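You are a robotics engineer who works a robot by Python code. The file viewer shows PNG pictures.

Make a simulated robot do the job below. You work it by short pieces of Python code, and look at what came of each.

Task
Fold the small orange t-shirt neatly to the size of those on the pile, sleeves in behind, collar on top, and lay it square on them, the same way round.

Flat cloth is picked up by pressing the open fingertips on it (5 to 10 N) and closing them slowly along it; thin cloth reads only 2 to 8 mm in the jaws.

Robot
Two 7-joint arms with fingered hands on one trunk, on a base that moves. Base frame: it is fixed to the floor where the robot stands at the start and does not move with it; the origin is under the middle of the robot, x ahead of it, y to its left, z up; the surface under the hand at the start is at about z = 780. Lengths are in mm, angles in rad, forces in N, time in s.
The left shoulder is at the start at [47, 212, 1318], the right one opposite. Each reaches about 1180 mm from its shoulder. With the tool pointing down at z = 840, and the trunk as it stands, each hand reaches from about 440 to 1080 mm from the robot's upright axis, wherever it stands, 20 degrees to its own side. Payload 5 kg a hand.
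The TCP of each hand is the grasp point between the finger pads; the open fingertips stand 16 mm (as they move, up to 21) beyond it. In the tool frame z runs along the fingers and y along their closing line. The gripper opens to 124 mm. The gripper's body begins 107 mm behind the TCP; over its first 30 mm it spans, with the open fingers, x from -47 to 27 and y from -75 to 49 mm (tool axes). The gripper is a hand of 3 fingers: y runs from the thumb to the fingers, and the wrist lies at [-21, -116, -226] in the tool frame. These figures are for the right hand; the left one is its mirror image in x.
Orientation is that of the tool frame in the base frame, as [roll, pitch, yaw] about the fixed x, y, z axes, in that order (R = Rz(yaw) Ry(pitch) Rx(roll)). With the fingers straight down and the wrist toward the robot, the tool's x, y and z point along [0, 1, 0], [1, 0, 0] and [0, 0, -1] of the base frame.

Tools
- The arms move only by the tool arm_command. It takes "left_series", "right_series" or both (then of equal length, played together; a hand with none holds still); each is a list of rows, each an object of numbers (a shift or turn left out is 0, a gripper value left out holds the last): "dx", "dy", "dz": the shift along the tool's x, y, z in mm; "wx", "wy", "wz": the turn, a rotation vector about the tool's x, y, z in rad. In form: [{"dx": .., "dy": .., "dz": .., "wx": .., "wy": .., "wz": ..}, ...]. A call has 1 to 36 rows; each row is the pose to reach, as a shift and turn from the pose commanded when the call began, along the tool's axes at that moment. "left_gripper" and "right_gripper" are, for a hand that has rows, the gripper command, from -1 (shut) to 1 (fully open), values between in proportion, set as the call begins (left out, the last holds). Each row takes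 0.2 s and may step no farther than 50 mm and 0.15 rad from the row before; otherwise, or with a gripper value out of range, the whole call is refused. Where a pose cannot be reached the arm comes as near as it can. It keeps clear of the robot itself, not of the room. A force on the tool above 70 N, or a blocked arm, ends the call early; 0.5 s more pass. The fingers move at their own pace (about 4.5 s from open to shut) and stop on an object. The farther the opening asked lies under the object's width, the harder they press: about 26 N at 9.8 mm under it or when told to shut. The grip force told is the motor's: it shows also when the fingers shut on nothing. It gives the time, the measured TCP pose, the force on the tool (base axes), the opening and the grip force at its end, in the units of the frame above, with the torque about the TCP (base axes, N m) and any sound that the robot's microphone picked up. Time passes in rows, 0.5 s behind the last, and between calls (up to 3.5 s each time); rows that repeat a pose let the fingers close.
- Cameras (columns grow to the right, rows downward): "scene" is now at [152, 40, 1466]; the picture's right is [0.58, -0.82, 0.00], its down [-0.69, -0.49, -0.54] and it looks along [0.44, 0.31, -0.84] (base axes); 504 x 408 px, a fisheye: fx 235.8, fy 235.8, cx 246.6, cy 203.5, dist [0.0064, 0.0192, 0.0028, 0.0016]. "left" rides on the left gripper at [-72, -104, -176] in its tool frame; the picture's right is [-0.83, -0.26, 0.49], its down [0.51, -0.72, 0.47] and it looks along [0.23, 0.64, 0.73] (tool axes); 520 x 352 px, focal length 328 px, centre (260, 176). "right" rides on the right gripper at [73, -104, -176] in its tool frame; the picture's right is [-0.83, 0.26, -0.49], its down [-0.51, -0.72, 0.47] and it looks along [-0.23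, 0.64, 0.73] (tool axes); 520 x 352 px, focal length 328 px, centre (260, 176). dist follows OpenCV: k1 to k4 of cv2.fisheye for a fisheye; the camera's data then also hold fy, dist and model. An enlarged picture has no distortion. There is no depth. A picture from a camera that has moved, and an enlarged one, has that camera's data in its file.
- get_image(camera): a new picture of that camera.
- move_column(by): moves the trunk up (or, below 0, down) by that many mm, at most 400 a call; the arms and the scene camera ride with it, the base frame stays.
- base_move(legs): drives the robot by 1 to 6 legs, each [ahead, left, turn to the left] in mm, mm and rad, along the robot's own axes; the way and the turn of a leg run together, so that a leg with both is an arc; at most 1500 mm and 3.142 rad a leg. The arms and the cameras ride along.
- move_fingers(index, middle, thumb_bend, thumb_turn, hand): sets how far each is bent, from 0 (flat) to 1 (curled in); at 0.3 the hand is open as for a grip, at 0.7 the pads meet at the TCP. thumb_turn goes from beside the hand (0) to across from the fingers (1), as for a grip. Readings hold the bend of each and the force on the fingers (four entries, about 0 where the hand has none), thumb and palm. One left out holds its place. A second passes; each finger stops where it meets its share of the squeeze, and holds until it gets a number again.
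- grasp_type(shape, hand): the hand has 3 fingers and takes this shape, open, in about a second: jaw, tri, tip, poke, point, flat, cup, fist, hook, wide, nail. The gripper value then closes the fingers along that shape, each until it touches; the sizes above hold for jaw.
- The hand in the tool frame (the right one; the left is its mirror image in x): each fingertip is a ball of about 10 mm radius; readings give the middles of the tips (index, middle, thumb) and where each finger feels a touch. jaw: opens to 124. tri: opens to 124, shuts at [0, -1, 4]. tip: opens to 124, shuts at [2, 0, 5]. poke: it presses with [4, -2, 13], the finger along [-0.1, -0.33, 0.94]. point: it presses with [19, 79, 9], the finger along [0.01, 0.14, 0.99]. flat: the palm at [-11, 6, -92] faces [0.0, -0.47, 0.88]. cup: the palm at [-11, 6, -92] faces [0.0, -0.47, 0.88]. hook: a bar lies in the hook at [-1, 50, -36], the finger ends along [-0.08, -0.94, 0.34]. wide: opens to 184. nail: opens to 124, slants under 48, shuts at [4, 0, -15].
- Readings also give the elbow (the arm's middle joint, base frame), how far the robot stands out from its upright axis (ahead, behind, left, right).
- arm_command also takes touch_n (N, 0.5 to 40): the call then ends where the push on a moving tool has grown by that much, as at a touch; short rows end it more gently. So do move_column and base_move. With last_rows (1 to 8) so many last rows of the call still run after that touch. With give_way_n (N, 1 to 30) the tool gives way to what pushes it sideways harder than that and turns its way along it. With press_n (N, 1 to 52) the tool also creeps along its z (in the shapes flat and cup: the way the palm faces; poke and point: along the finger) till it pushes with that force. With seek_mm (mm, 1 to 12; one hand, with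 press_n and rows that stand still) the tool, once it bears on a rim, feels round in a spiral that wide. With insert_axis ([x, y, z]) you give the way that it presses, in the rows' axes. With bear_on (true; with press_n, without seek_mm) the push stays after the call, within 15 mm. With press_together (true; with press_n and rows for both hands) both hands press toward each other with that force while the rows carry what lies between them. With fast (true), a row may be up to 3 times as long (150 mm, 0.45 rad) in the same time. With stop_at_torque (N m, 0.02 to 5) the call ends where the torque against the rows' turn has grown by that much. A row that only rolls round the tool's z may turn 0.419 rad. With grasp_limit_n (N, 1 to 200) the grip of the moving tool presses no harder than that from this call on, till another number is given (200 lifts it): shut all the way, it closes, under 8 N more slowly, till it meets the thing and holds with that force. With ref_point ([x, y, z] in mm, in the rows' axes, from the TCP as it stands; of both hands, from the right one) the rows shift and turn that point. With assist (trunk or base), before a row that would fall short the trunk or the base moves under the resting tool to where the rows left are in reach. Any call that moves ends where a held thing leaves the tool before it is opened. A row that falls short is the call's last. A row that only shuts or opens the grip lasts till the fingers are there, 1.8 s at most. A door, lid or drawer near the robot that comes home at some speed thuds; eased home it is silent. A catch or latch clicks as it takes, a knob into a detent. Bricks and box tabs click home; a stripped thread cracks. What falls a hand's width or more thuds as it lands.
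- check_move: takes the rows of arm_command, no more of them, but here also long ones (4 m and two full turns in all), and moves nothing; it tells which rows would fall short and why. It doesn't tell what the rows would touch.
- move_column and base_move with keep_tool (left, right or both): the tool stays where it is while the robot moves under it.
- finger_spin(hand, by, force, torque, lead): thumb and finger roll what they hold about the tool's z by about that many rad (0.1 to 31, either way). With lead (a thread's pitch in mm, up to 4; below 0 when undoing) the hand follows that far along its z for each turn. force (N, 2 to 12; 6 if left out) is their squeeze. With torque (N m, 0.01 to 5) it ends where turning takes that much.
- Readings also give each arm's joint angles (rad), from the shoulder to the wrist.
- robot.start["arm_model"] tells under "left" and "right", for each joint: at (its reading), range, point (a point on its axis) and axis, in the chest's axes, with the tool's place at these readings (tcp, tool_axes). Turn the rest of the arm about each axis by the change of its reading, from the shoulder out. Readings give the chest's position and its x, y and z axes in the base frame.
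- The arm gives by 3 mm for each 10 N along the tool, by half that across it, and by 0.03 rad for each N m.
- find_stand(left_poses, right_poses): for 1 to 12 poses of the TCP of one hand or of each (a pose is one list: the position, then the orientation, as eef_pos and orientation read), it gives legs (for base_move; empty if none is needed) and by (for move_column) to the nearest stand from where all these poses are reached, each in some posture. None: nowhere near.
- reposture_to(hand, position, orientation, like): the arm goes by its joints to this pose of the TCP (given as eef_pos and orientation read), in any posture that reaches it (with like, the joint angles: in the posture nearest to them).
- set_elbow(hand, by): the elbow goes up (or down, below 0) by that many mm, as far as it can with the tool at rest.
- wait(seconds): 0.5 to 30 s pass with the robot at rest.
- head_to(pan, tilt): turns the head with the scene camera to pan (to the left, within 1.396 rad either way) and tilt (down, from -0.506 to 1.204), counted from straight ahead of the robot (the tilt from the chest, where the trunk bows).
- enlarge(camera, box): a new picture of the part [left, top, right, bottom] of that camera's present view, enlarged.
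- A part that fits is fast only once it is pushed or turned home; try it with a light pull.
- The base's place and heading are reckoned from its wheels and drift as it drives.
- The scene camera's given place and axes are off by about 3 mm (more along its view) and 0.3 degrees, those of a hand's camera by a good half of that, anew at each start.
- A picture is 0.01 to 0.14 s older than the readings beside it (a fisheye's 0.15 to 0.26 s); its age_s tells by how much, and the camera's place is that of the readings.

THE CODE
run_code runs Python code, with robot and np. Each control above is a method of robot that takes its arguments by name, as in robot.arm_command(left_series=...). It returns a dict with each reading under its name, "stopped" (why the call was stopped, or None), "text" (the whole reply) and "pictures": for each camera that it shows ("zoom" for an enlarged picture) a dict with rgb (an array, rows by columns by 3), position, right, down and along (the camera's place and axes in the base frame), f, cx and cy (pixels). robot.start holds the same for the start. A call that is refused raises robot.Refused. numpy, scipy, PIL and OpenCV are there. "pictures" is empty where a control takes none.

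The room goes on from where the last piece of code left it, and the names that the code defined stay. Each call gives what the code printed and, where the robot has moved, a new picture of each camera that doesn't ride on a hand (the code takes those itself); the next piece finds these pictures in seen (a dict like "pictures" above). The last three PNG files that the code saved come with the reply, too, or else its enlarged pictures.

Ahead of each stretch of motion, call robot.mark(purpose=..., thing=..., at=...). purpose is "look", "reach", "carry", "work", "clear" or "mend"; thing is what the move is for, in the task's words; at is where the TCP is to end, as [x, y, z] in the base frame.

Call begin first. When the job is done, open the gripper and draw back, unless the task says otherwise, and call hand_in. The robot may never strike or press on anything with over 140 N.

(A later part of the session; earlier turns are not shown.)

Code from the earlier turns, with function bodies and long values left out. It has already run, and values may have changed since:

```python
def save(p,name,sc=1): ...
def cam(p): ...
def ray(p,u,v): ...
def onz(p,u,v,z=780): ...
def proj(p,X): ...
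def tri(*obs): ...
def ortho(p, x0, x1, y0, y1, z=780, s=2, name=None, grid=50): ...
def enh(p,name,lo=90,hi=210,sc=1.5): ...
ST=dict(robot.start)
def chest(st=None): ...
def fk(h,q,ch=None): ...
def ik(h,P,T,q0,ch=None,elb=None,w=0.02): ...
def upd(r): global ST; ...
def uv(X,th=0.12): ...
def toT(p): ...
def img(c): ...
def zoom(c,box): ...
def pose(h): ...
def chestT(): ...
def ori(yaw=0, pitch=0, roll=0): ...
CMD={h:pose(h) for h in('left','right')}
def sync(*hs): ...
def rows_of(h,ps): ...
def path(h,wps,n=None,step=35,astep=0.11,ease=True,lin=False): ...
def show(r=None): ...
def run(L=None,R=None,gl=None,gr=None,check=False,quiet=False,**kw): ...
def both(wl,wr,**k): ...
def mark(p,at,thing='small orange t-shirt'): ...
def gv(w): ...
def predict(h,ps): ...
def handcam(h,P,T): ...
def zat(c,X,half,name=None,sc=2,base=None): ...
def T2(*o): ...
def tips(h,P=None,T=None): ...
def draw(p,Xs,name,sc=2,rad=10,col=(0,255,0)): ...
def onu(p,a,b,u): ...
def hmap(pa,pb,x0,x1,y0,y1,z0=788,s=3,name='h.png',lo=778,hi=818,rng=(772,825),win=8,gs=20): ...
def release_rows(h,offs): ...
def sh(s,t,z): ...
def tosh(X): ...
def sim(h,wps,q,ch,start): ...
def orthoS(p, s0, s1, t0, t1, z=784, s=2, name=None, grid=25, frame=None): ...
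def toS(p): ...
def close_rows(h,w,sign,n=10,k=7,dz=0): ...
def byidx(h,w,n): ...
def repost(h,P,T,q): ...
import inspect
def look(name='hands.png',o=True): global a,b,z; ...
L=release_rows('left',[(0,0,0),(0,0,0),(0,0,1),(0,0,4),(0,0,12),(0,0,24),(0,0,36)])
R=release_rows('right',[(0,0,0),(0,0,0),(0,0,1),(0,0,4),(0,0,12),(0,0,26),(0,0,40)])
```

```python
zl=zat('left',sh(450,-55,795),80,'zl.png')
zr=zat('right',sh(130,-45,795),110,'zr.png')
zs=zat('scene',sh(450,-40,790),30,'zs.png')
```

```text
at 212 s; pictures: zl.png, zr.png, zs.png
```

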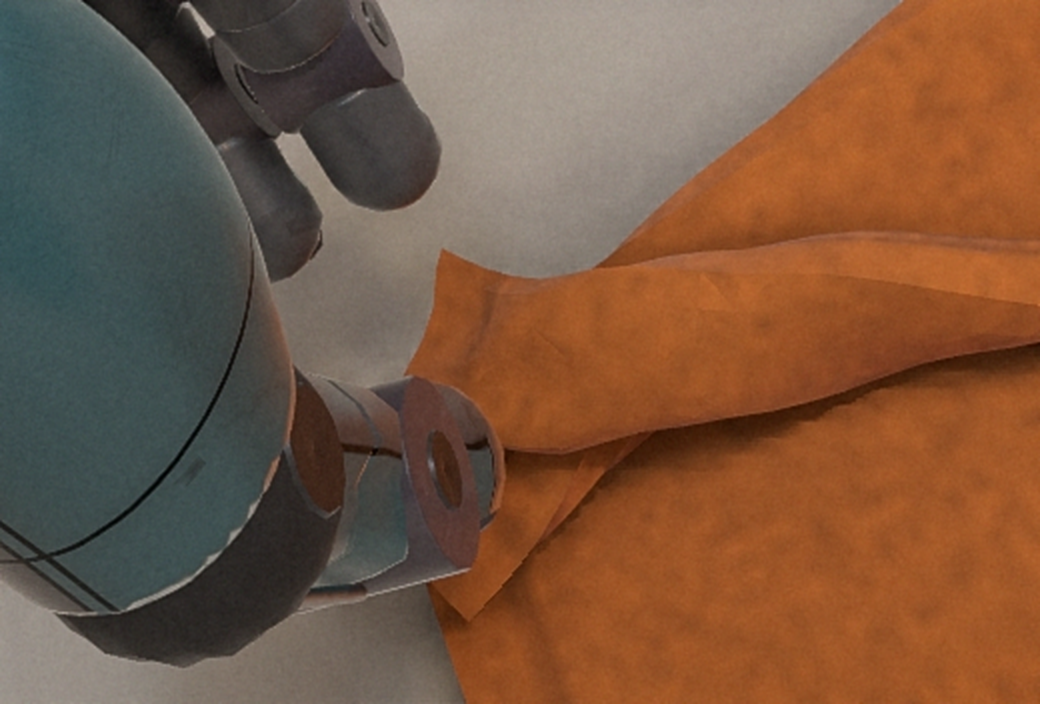

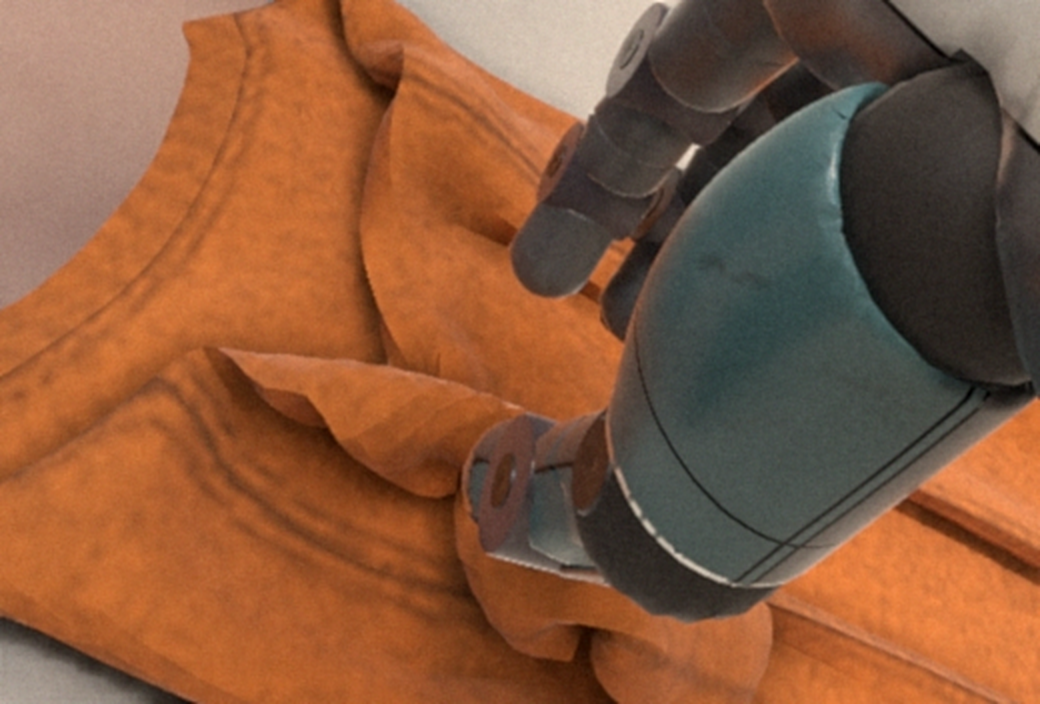

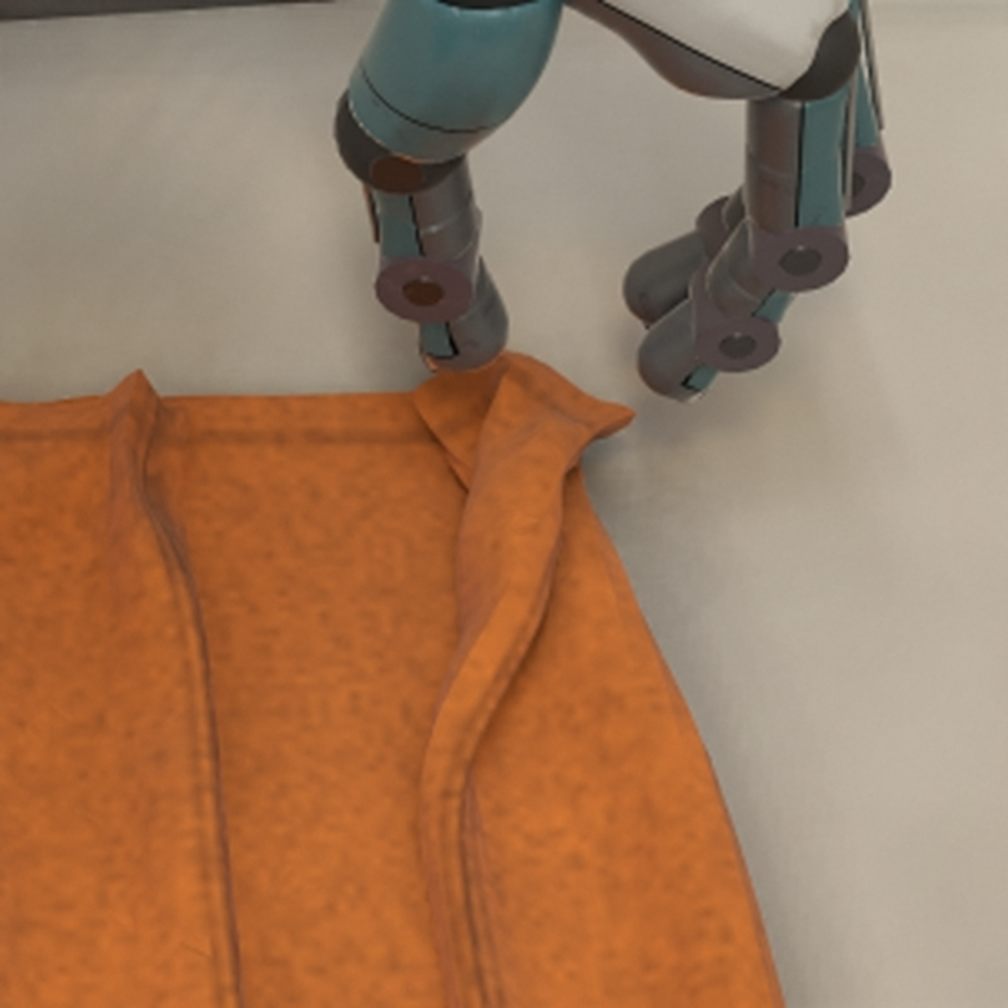

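```python
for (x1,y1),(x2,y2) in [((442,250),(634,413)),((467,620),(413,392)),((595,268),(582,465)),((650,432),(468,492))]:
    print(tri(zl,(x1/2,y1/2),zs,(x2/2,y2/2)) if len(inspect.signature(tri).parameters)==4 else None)
```

```text
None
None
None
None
at 212 s; pictures: none, as the robot has not moved
```

```python
for (x1,y1),(x2,y2) in [((442,250),(634,413)),((467,620),(413,392)),((595,268),(582,465)),((650,432),(468,492))]:
    X,e=tri((zl,x1/2,y1/2),(zs,x2/2,y2/2)); print(tosh(X),e)
# reference: left flap corner and hem left corner
a=img('left'); save(a,'a.png',2)
print([tosh(x) for x in tips('left')])
Hh=hmap(zs,zl,640,760,20,140,z0=790,s=5,name='h.png',gs=10,win=5)
```

```text
[451.6 -70.2 815.5] [3.1706653455806255, 3.1706653455807534]
[471.5 -20.3 803.3] [2.5606657739967082, 2.5606657739967633]
[429.  -52.8 821.2] [4.566211620622261, 4.566211620622224]
[432.9 -29.5 809.7] [2.2193869241026745, 2.219386924102742]
[array([447.4, -78.6, 829.8]), array([470.7, -77.8, 829.9]), array([456.9, -30. , 831.2])]
(np.float32(0.49783012), np.float64(-3.0)) disp/mm 0.62
at 212 s; pictures: a.png, h.png
```

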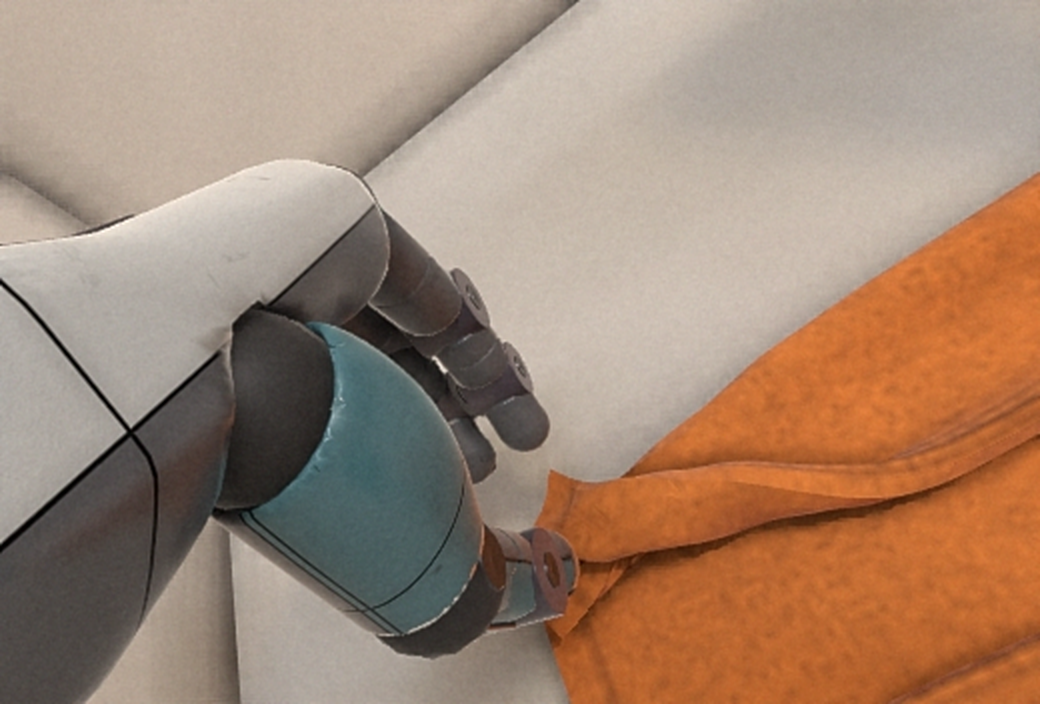

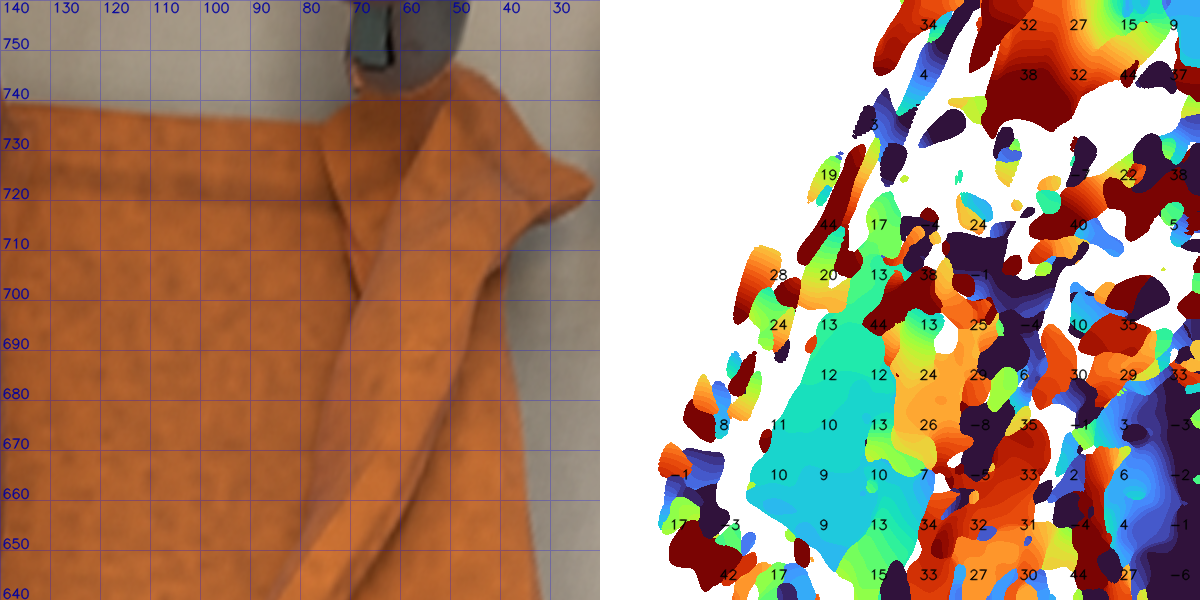

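```python
def tcp_for(h,T,w,tip,X):
    # TCP so that the given tip centre (0 fingers' middle, 2 thumb) is at X
    sx=1 if h=='right' else -1
    off=np.array([-3.5*sx,w/2+10,5]) if tip==0 else np.array([0,-(w/2+10),4])
    return np.array(X)-T@off
OL=ori(-97,-12)   # fingers lowest
print(OL[:,1])
wl=[(tcp_for('left',OL,60,0,sh(458,-98,815)),OL),(tcp_for('left',OL,70,0,sh(458,-96,803)),OL),(tcp_for('left',OL,70,0,sh(458,-60,802)),OL),(tcp_for('left',OL,70,0,sh(458,-25,800)),OL),(tcp_for('left',OL,70,0,sh(458,10,799)),OL),(tcp_for('left',OL,70,0,sh(458,25,803)),OL),(tcp_for('left',OL,70,0,sh(456,32,840)),ori(-90,-6))]
print([tosh(p).round() for p,_ in wl])
L=path('left',wl[:2],n=8)
OR=ori(82,12)
PR=tcp_for('right',OR,70,2,sh(130,-118,845)); print(tosh(PR))
R=path('right',[(PR,OR)],n=8)
predict('left',L); predict('right',R)
keep=CMD['left']; CMD['left']=L[-1]; L2=path('left',wl[2:],step=12); CMD['left']=keep
predict('left',L+L2); print(len(L2))
```

```text
[-0.1 -1.  -0.2]
[array([456., -60., 828.]), array([456., -53., 817.]), array([456., -17., 816.]), array([456.,  18., 814.]), array([456.,  53., 813.]), array([456.,  68., 817.]), array([454.,  75., 854.])]
[132.  -74.9 858.3]
left 0 [702.3  46.1 833.9] [1.49, 0.01, -1.35, 0.85, 1.64, -1.08, -1.03] 0.0 elb [ 417.5  452.3 1130.5]
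left 4 [701.7  43.6 830.8] [1.53, -0.04, -1.42, 0.8, 1.58, -1.12, -0.96] 0.0 elb [ 421.5  425.1 1147.7]
left 7 [702.5  50.4 817.2] [1.53, -0.06, -1.44, 0.77, 1.56, -1.13, -0.95] 0.0 elb [ 420.1  416.9 1147.3]
right 0 [358.7 101.4 851.7] [0.27, 0.46, -0.04, 2.21, 1.18, -1.68, -0.95] 0.0 elb [ -21.  -147.1  886.2]
right 4 [370.4  75.9 855.7] [0.26, 0.46, 0.04, 2.16, 1.27, -1.66, -1.0] 0.0 elb [ -28.  -151.4  888.3]
right 7 [378.1  59.1 858.3] [0.25, 0.46, 0.1, 2.13, 1.33, -1.65, -1.03] 0.0 elb [ -30.8 -153.3  889.2]
left 0 [702.3  46.1 833.9] [1.49, 0.01, -1.35, 0.85, 1.64, -1.08, -1.03] 0.0 elb [ 417.5  452.3 1130.5]
left 4 [701.7  43.6 830.8] [1.53, -0.04, -1.42, 0.8, 1.58, -1.12, -0.96] 0.0 elb [ 421.5  425.1 1147.7]
left 8 [703.3  58.4 817.1] [1.53, -0.04, -1.44, 0.79, 1.56, -1.13, -0.95] 0.0 elb [ 421.   425.2 1146.5]
left 12 [707.2  99.7 815.5] [1.52, 0.04, -1.44, 0.87, 1.56, -1.14, -0.95] 0.0 elb [ 423.4  465.5 1142.9]
left 16 [711.7 147.9 813.3] [1.51, 0.13, -1.43, 0.94, 1.57, -1.14, -0.97] 0.0 elb [ 422.4  507.9 1140.2]
left 20 [713.7 176.4 832.2] [1.51, 0.22, -1.4, 1.05, 1.59, -1.12, -0.92] 0.0 elb [ 418.1  553.2 1140.8]
left 22 [712.6 178.  854.2] [1.51, 0.27, -1.38, 1.11, 1.59, -1.09, -0.85] 0.0 elb [ 415.9  573.5 1144. ]
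15
at 212 s; pictures: none, as the robot has not moved
```

```python
mark('reach',L[-1][0])
r=run(L=L,R=R,gl=gv(70),gr=gv(70),quiet=True)
print([tosh(x) for x in tips('left')])
mark('work',wl[-2][0])
r=run(L=path('left',wl[2:],step=12))
look()
```

```text
[array([446.3, -94.2, 802.5]), array([470.6, -95.6, 801.3]), array([456.8,  -6. , 822.5])]
t 217.9 stopped None | ["left joints allow a turn about the tool's z of: [0.873, -3.491]"]
left P [712.5 178.7 854.3] cmd [712.6 178.  854.2] aerr 0.005 w 67.3 gf 0.0 F [-0.  -0.3 -0.1] elb [ 415.3  573.  1142.1] q [1.506, 0.267, -1.367, 1.115, 1.581, -1.098, -0.841]
right P [378.1  59.3 858.2] cmd [378.1  59.1 858.3] aerr 0.004 w 67.3 gf 0.0 F [-0.1  0.4 -0.1] elb [ -30.3 -153.5  889.1] q [0.251, 0.464, 0.094, 2.126, 1.33, -1.653, -1.031]
at 218 s; pictures: scene, hands.png, o.png
```

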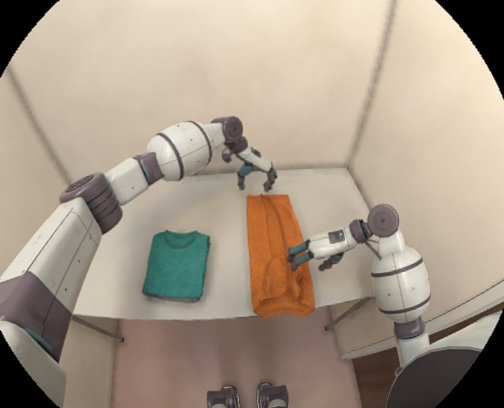

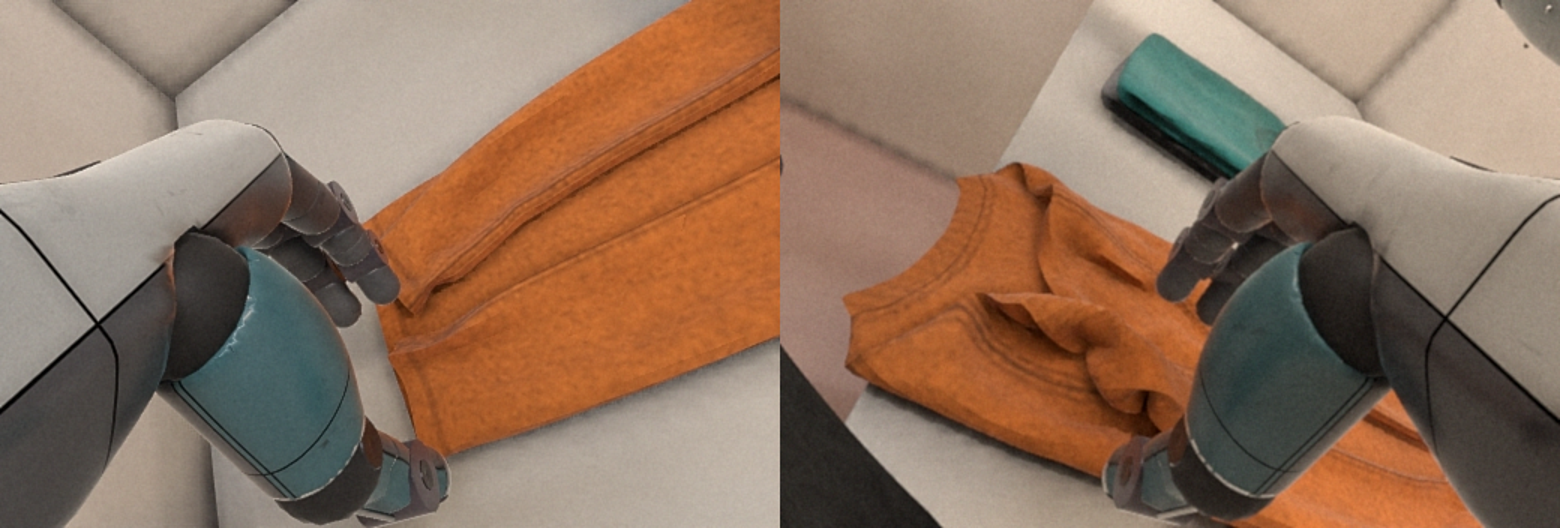

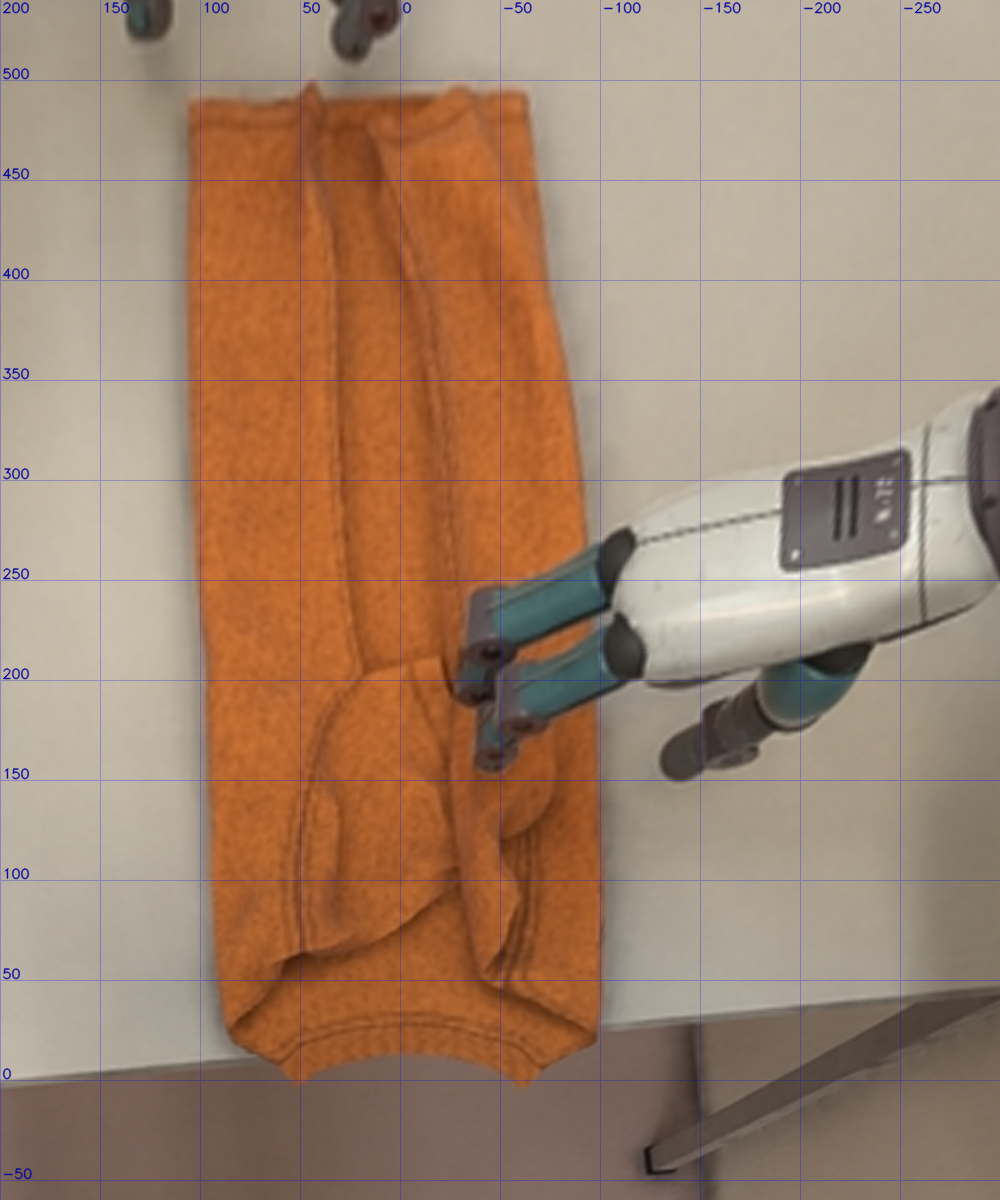

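```python
zr=zat('right',sh(120,-45,795),90,'zr.png')
zs=zat('scene',sh(130,-35,790),36,'zs.png')
Hh=hmap(zs,zr,280,480,10,210,z0=790,s=3,name='h.png',gs=12,win=6,rng=(772,835),hi=825)
```

```text
(np.float32(0.5397126), np.float64(2.0)) disp/mm 1.04
at 218 s; pictures: zr.png, zs.png, h.png
```

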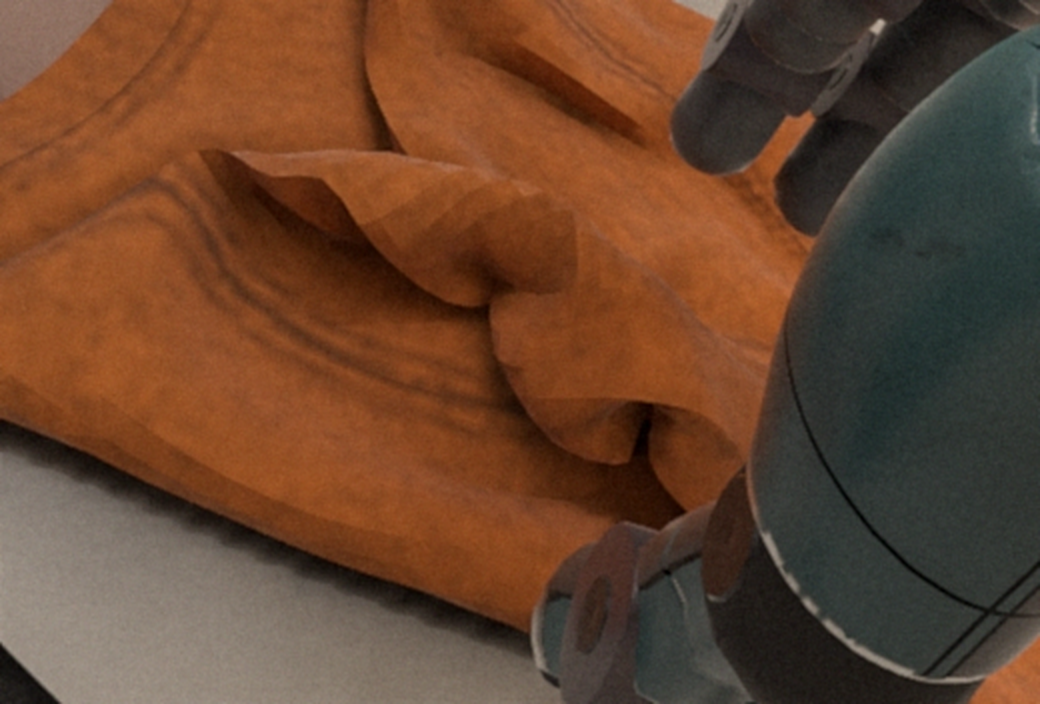

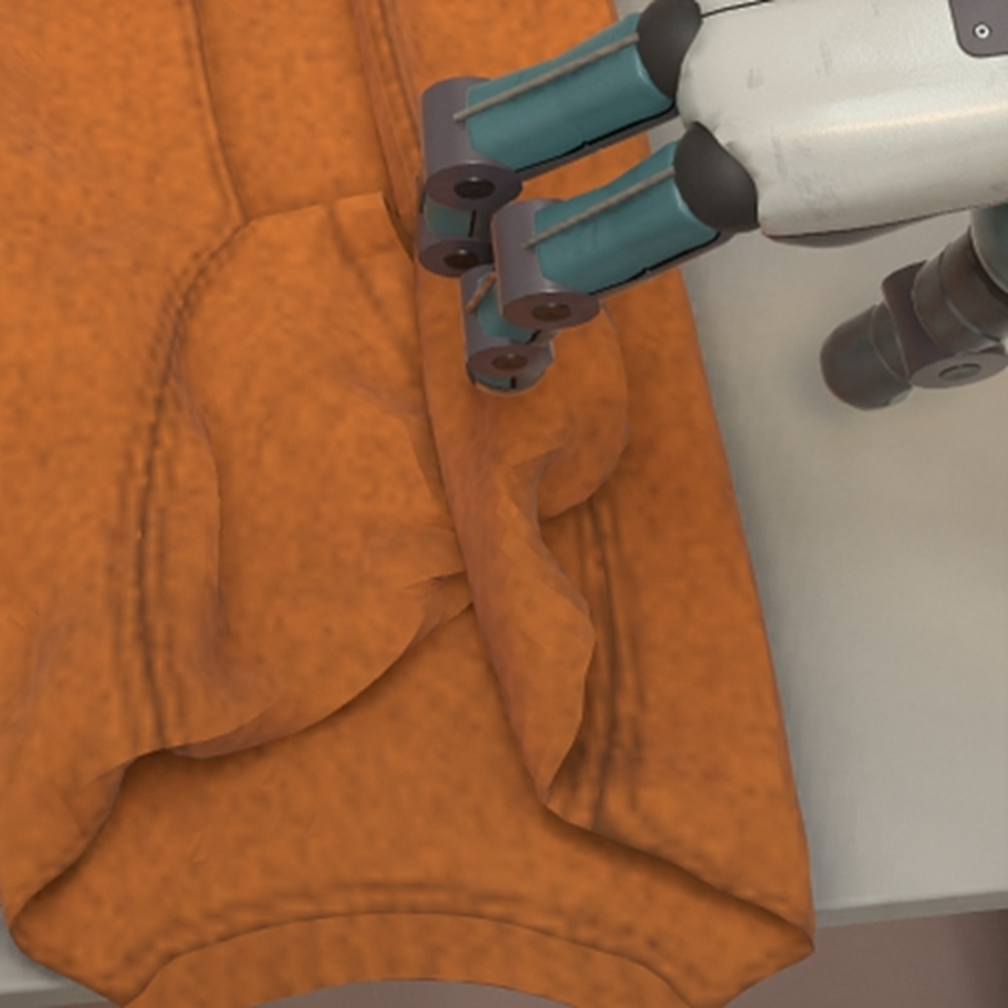

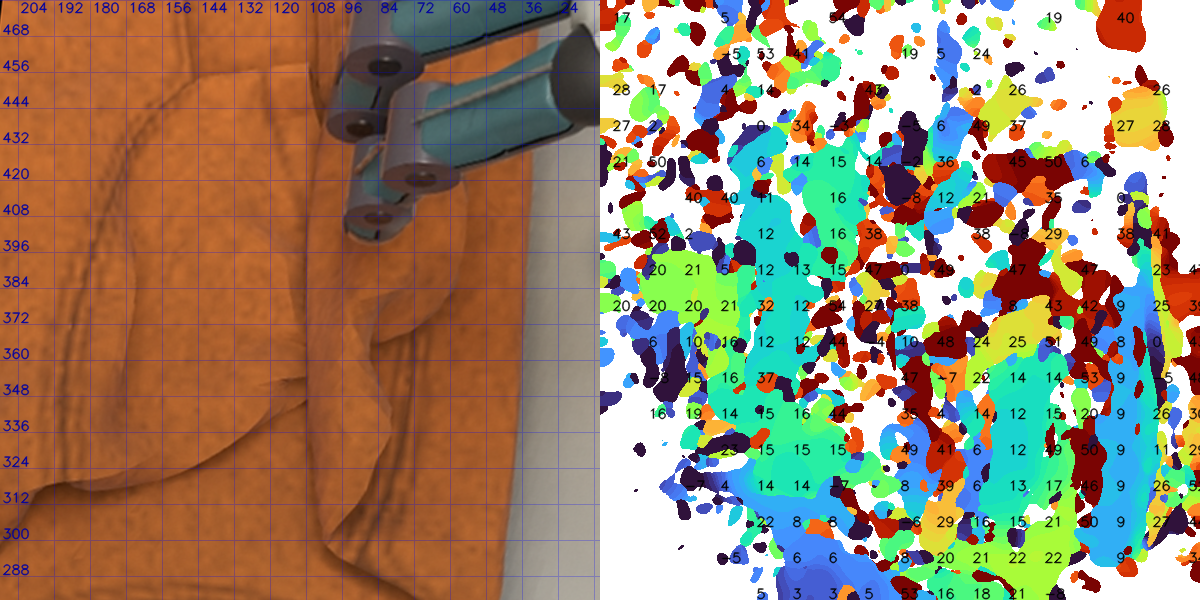

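```python
OR=ori(78,16)
f=lambda s,t,z:(tcp_for('right',OR,67,2,sh(s,t,z)),OR)
wr=[f(126,-104,822),f(127,-96,809),f(133,-62,808.5),f(146,-15,811),f(160,30,812),f(166,55,813),f(168,64,850)]
R=path('right',wr,step=12); print(len(R)); predict('right',R)
print(tosh(pose('left')[0]))
mark('work',wr[-2][0])
r=run(R=R)
look()
```

```text
21
right 0 [378.  63. 851.] [0.23, 0.45, 0.11, 2.12, 1.33, -1.63, -1.05] 0.0 elb [ -39.7 -146.   885.7]
right 4 [381.7  86.5 824.6] [0.2, 0.39, 0.09, 2.09, 1.29, -1.56, -1.08] 0.0 elb [ -54.3 -120.8  874.9]
right 8 [397.  134.3 825.4] [0.25, 0.34, 0.0, 2.09, 1.21, -1.54, -1.02] 0.0 elb [-32.8 -96.3 864.8]
right 12 [416.4 181.2 827.4] [0.31, 0.29, -0.08, 2.08, 1.13, -1.53, -0.97] 0.0 elb [ -6.4 -69.8 856.9]
right 16 [432.8 225.1 828.9] [0.36, 0.24, -0.15, 2.05, 1.06, -1.51, -0.94] 0.0 elb [ 16.2 -43.4 851.7]
right 20 [435.5 233.7 865.8] [0.4, 0.23, -0.16, 2.1, 1.06, -1.56, -0.86] 0.0 elb [ 36.4 -39.6 853.2]
[453.6  75.7 854.3]
t 222.6 stopped None | ["right joints allow a turn about the tool's z of: [0.873, -3.142]"]
left P [712.4 178.4 854.2] cmd [712.6 178.  854.2] aerr 0.004 w 67.3 gf 0.0 F [ 0.1 -0.   0. ] elb [ 415.3  573.  1142.1] q [1.506, 0.267, -1.367, 1.114, 1.581, -1.1, -0.841]
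right P [435.3 233.8 865.4] cmd [435.5 233.7 865.8] aerr 0.003 w 67.6 gf 0.1 F [-0.1  0.1 -0.2] elb [ 37.3 -41.6 854. ] q [0.4, 0.23, -0.162, 2.094, 1.059, -1.559, -0.857]
at 223 s; pictures: scene, hands.png, o.png
```

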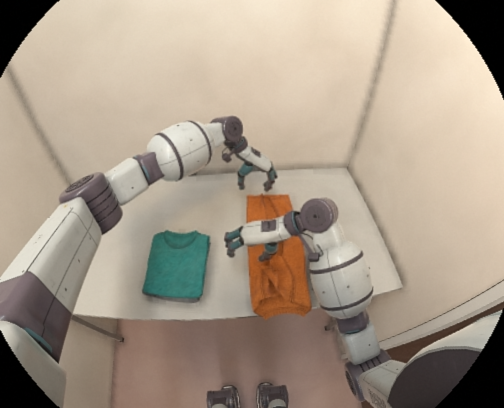

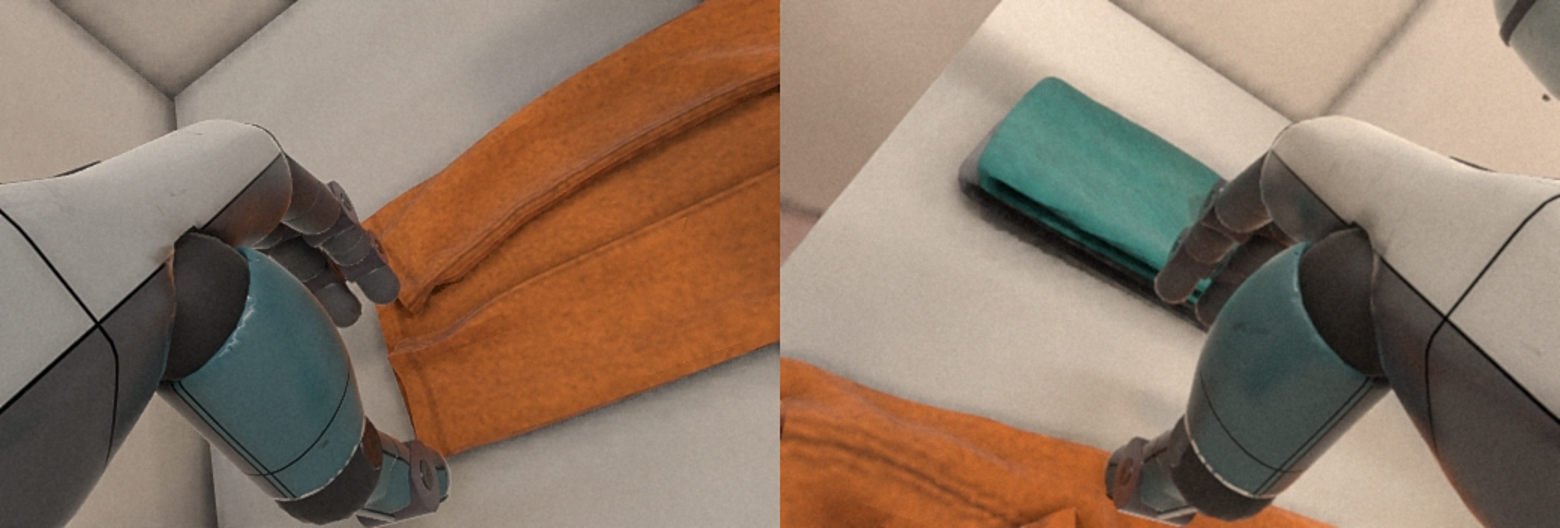

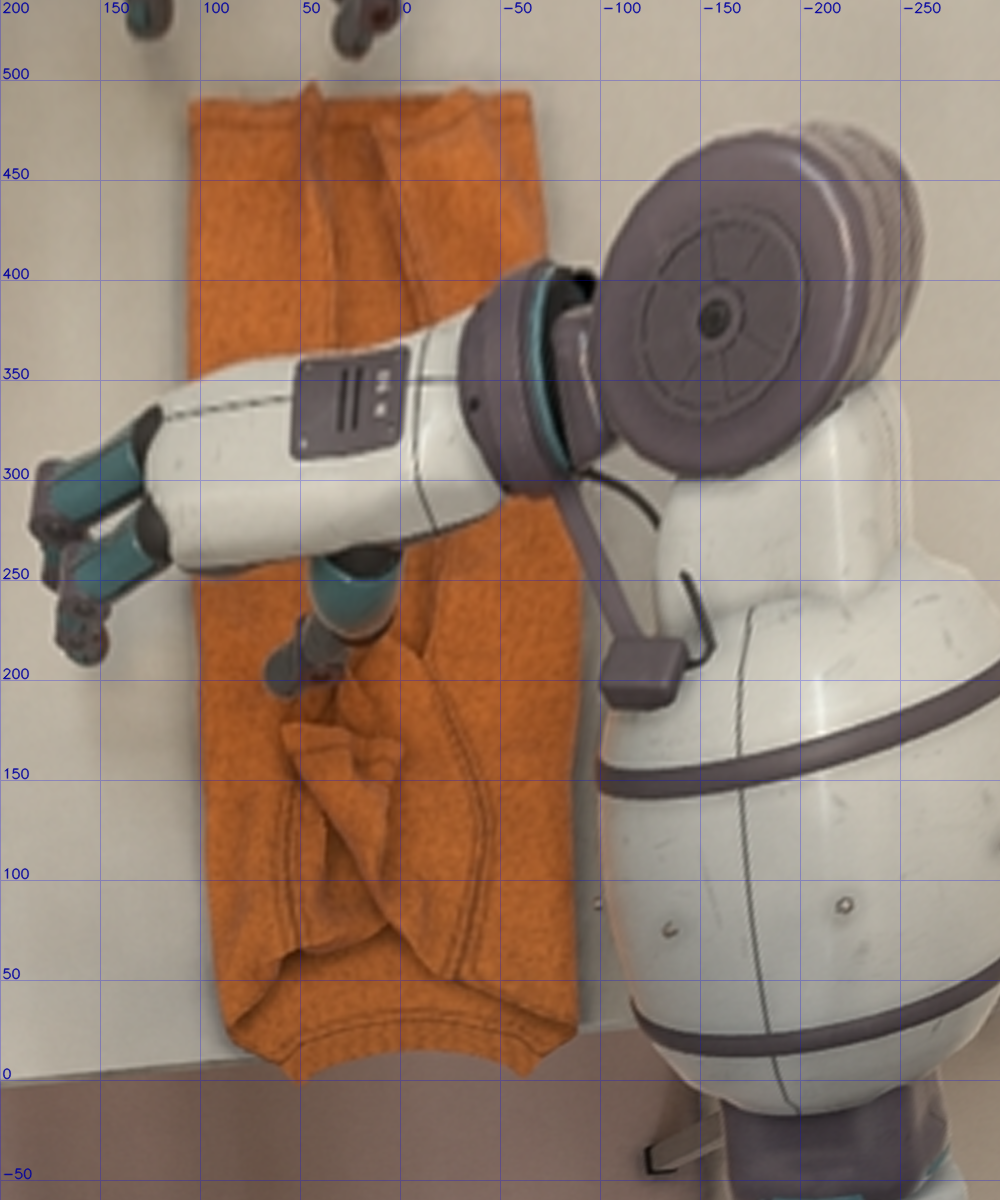

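```python
zp=zat('scene',np.array([450,465,815]),50)
PC=np.array([334.,475.]); 
orthoS(zp,-40,290,-150,150,z=815,s=3,name='pile.png',grid=25,frame=(PC,np.radians(-5.5)))
zs=zat('scene',sh(130,0,790),42,'zs.png')
zr=zat('right',np.array([420,420,805]),110,'zr.png')
```

```text
at 223 s; pictures: pile.png, zs.png, zr.png
```

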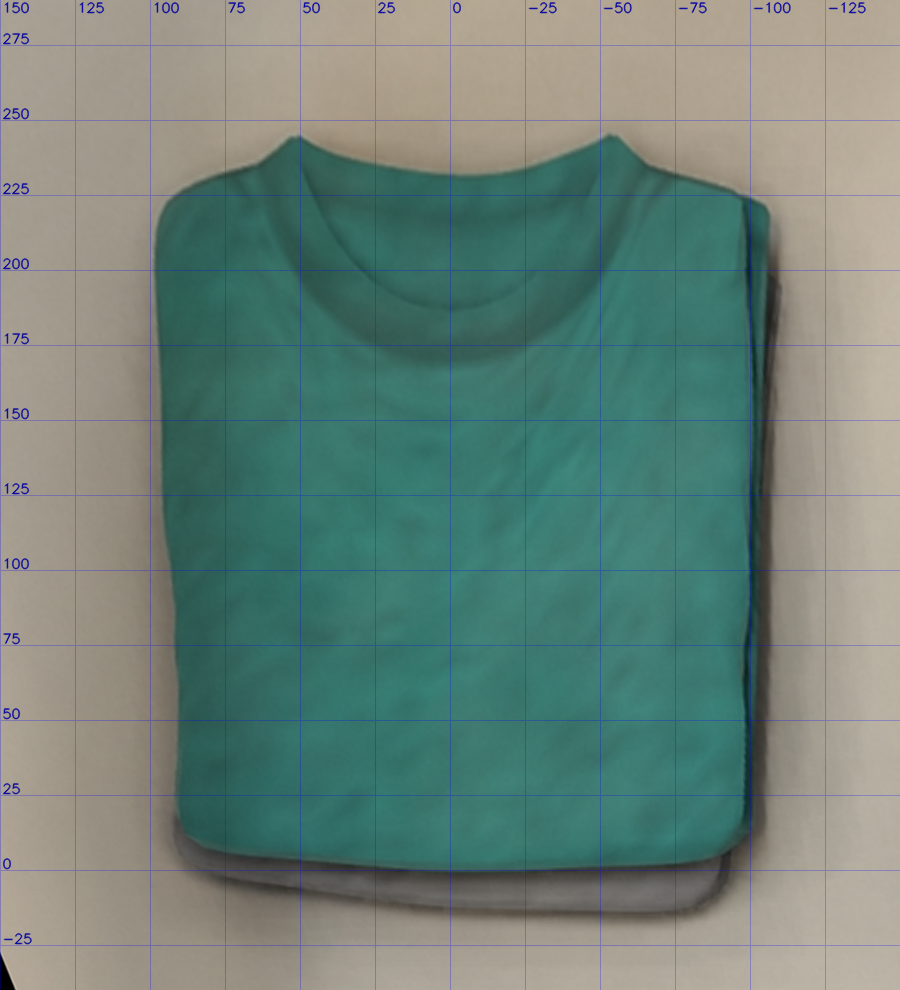

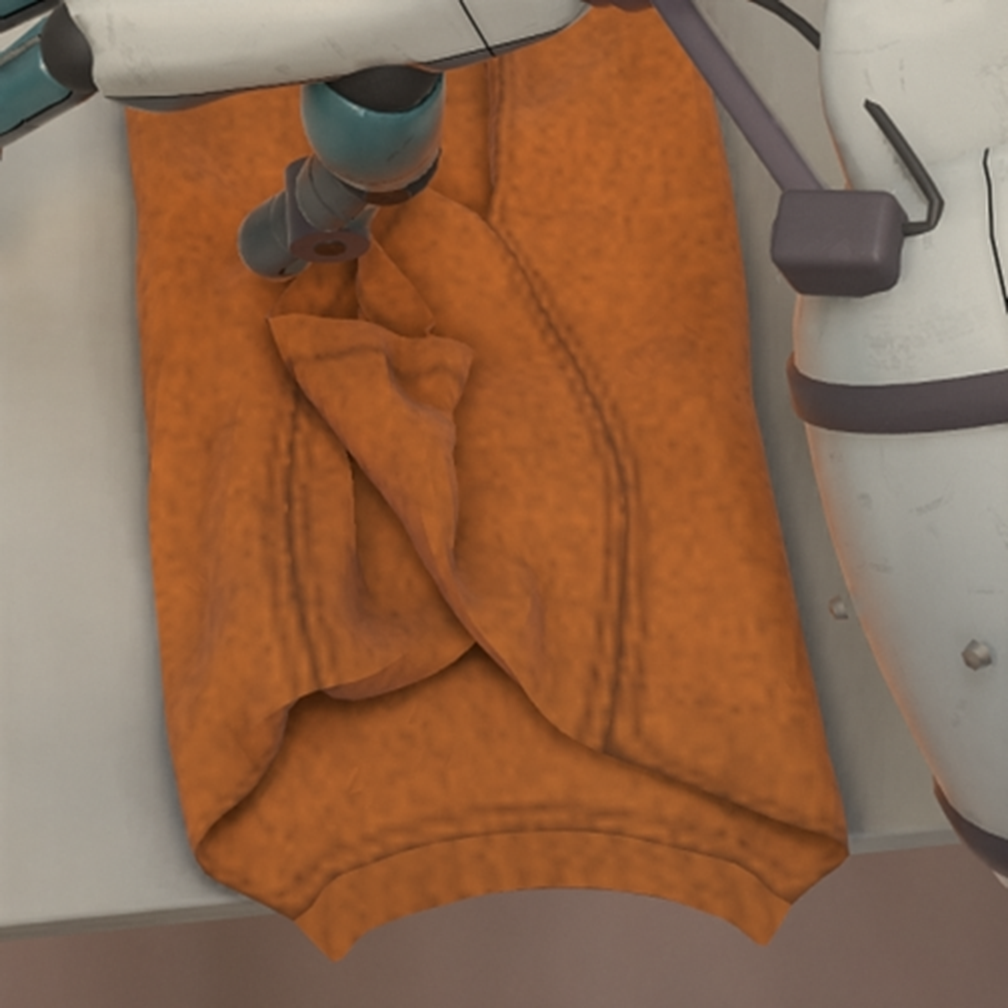

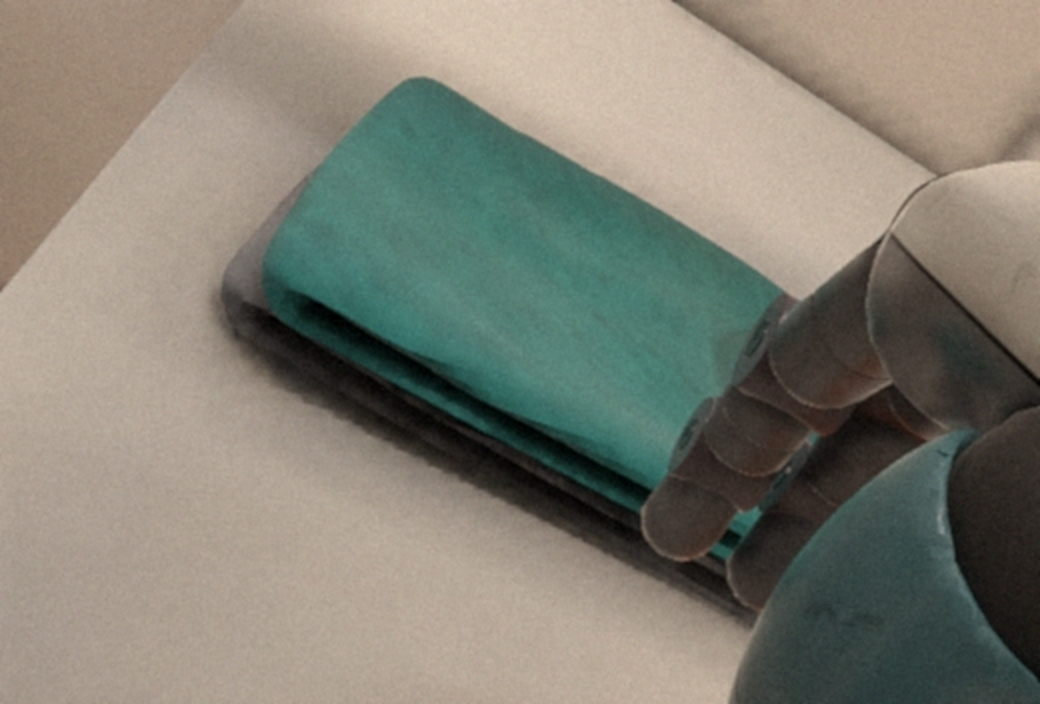

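```python
am=robot.start['arm_model']; print(np.round(am['left']['range'],2).tolist()); print(np.round(am['right']['range'],2).tolist())
print(chestT()); print(ST['left_joint angles'],ST['right_joint angles'])
print([k for k in ST.keys()])
```

```text
[[-1.15, 2.97], [-0.4, 2.57], [-2.57, 2.57], [0.03, 2.51], [-2.86, 2.86], [-2.01, 2.01], [-3.0, 3.0]]
[[-1.15, 2.97], [-0.4, 2.57], [-2.57, 2.57], [0.03, 2.51], [-2.86, 2.86], [-2.01, 2.01], [-3.0, 3.0]]
(array([ -45.1,  275.3, 1323.8]), array([[ 0.9,  0. ,  0.3],
       [-0. ,  1. , -0. ],
       [-0.3,  0. ,  0.9]]))
[1.506, 0.267, -1.367, 1.114, 1.581, -1.1, -0.841] [0.4, 0.23, -0.162, 2.094, 1.059, -1.559, -0.857]
['stopped', 'text', 'time', 'left_eef_pos', 'left_orientation', 'left_force', 'left_wrist_torque', 'left_width', 'left_gripper_force', 'left_shape', 'left_bend', 'left_finger forces', 'left_fingertips', 'left_joint angles', 'left_elbow', 'right_eef_pos', 'right_orientation', 'right_force', 'right_wrist_torque', 'right_width', 'right_gripper_force', 'right_shape', 'right_bend', 'right_finger forces', 'right_fingertips', 'right_joint angles', 'right_elbow', 'trunk travel left (down, up)', 'robot x, y, heading', 'stands out', 'chest position', 'chest axes', 'head pan, tilt', 'pictures', 'arm_model', "left joints allow a turn about the tool's z of", "right joints allow a turn about the tool's z of", 'stopped in row 6 (left hand)', 'left_mean force', 'right_mean force', 'stopped in row 5 (right hand)', 'right_touch', 'left_touch']
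at 223 s; pictures: none, as the robot has not moved
```

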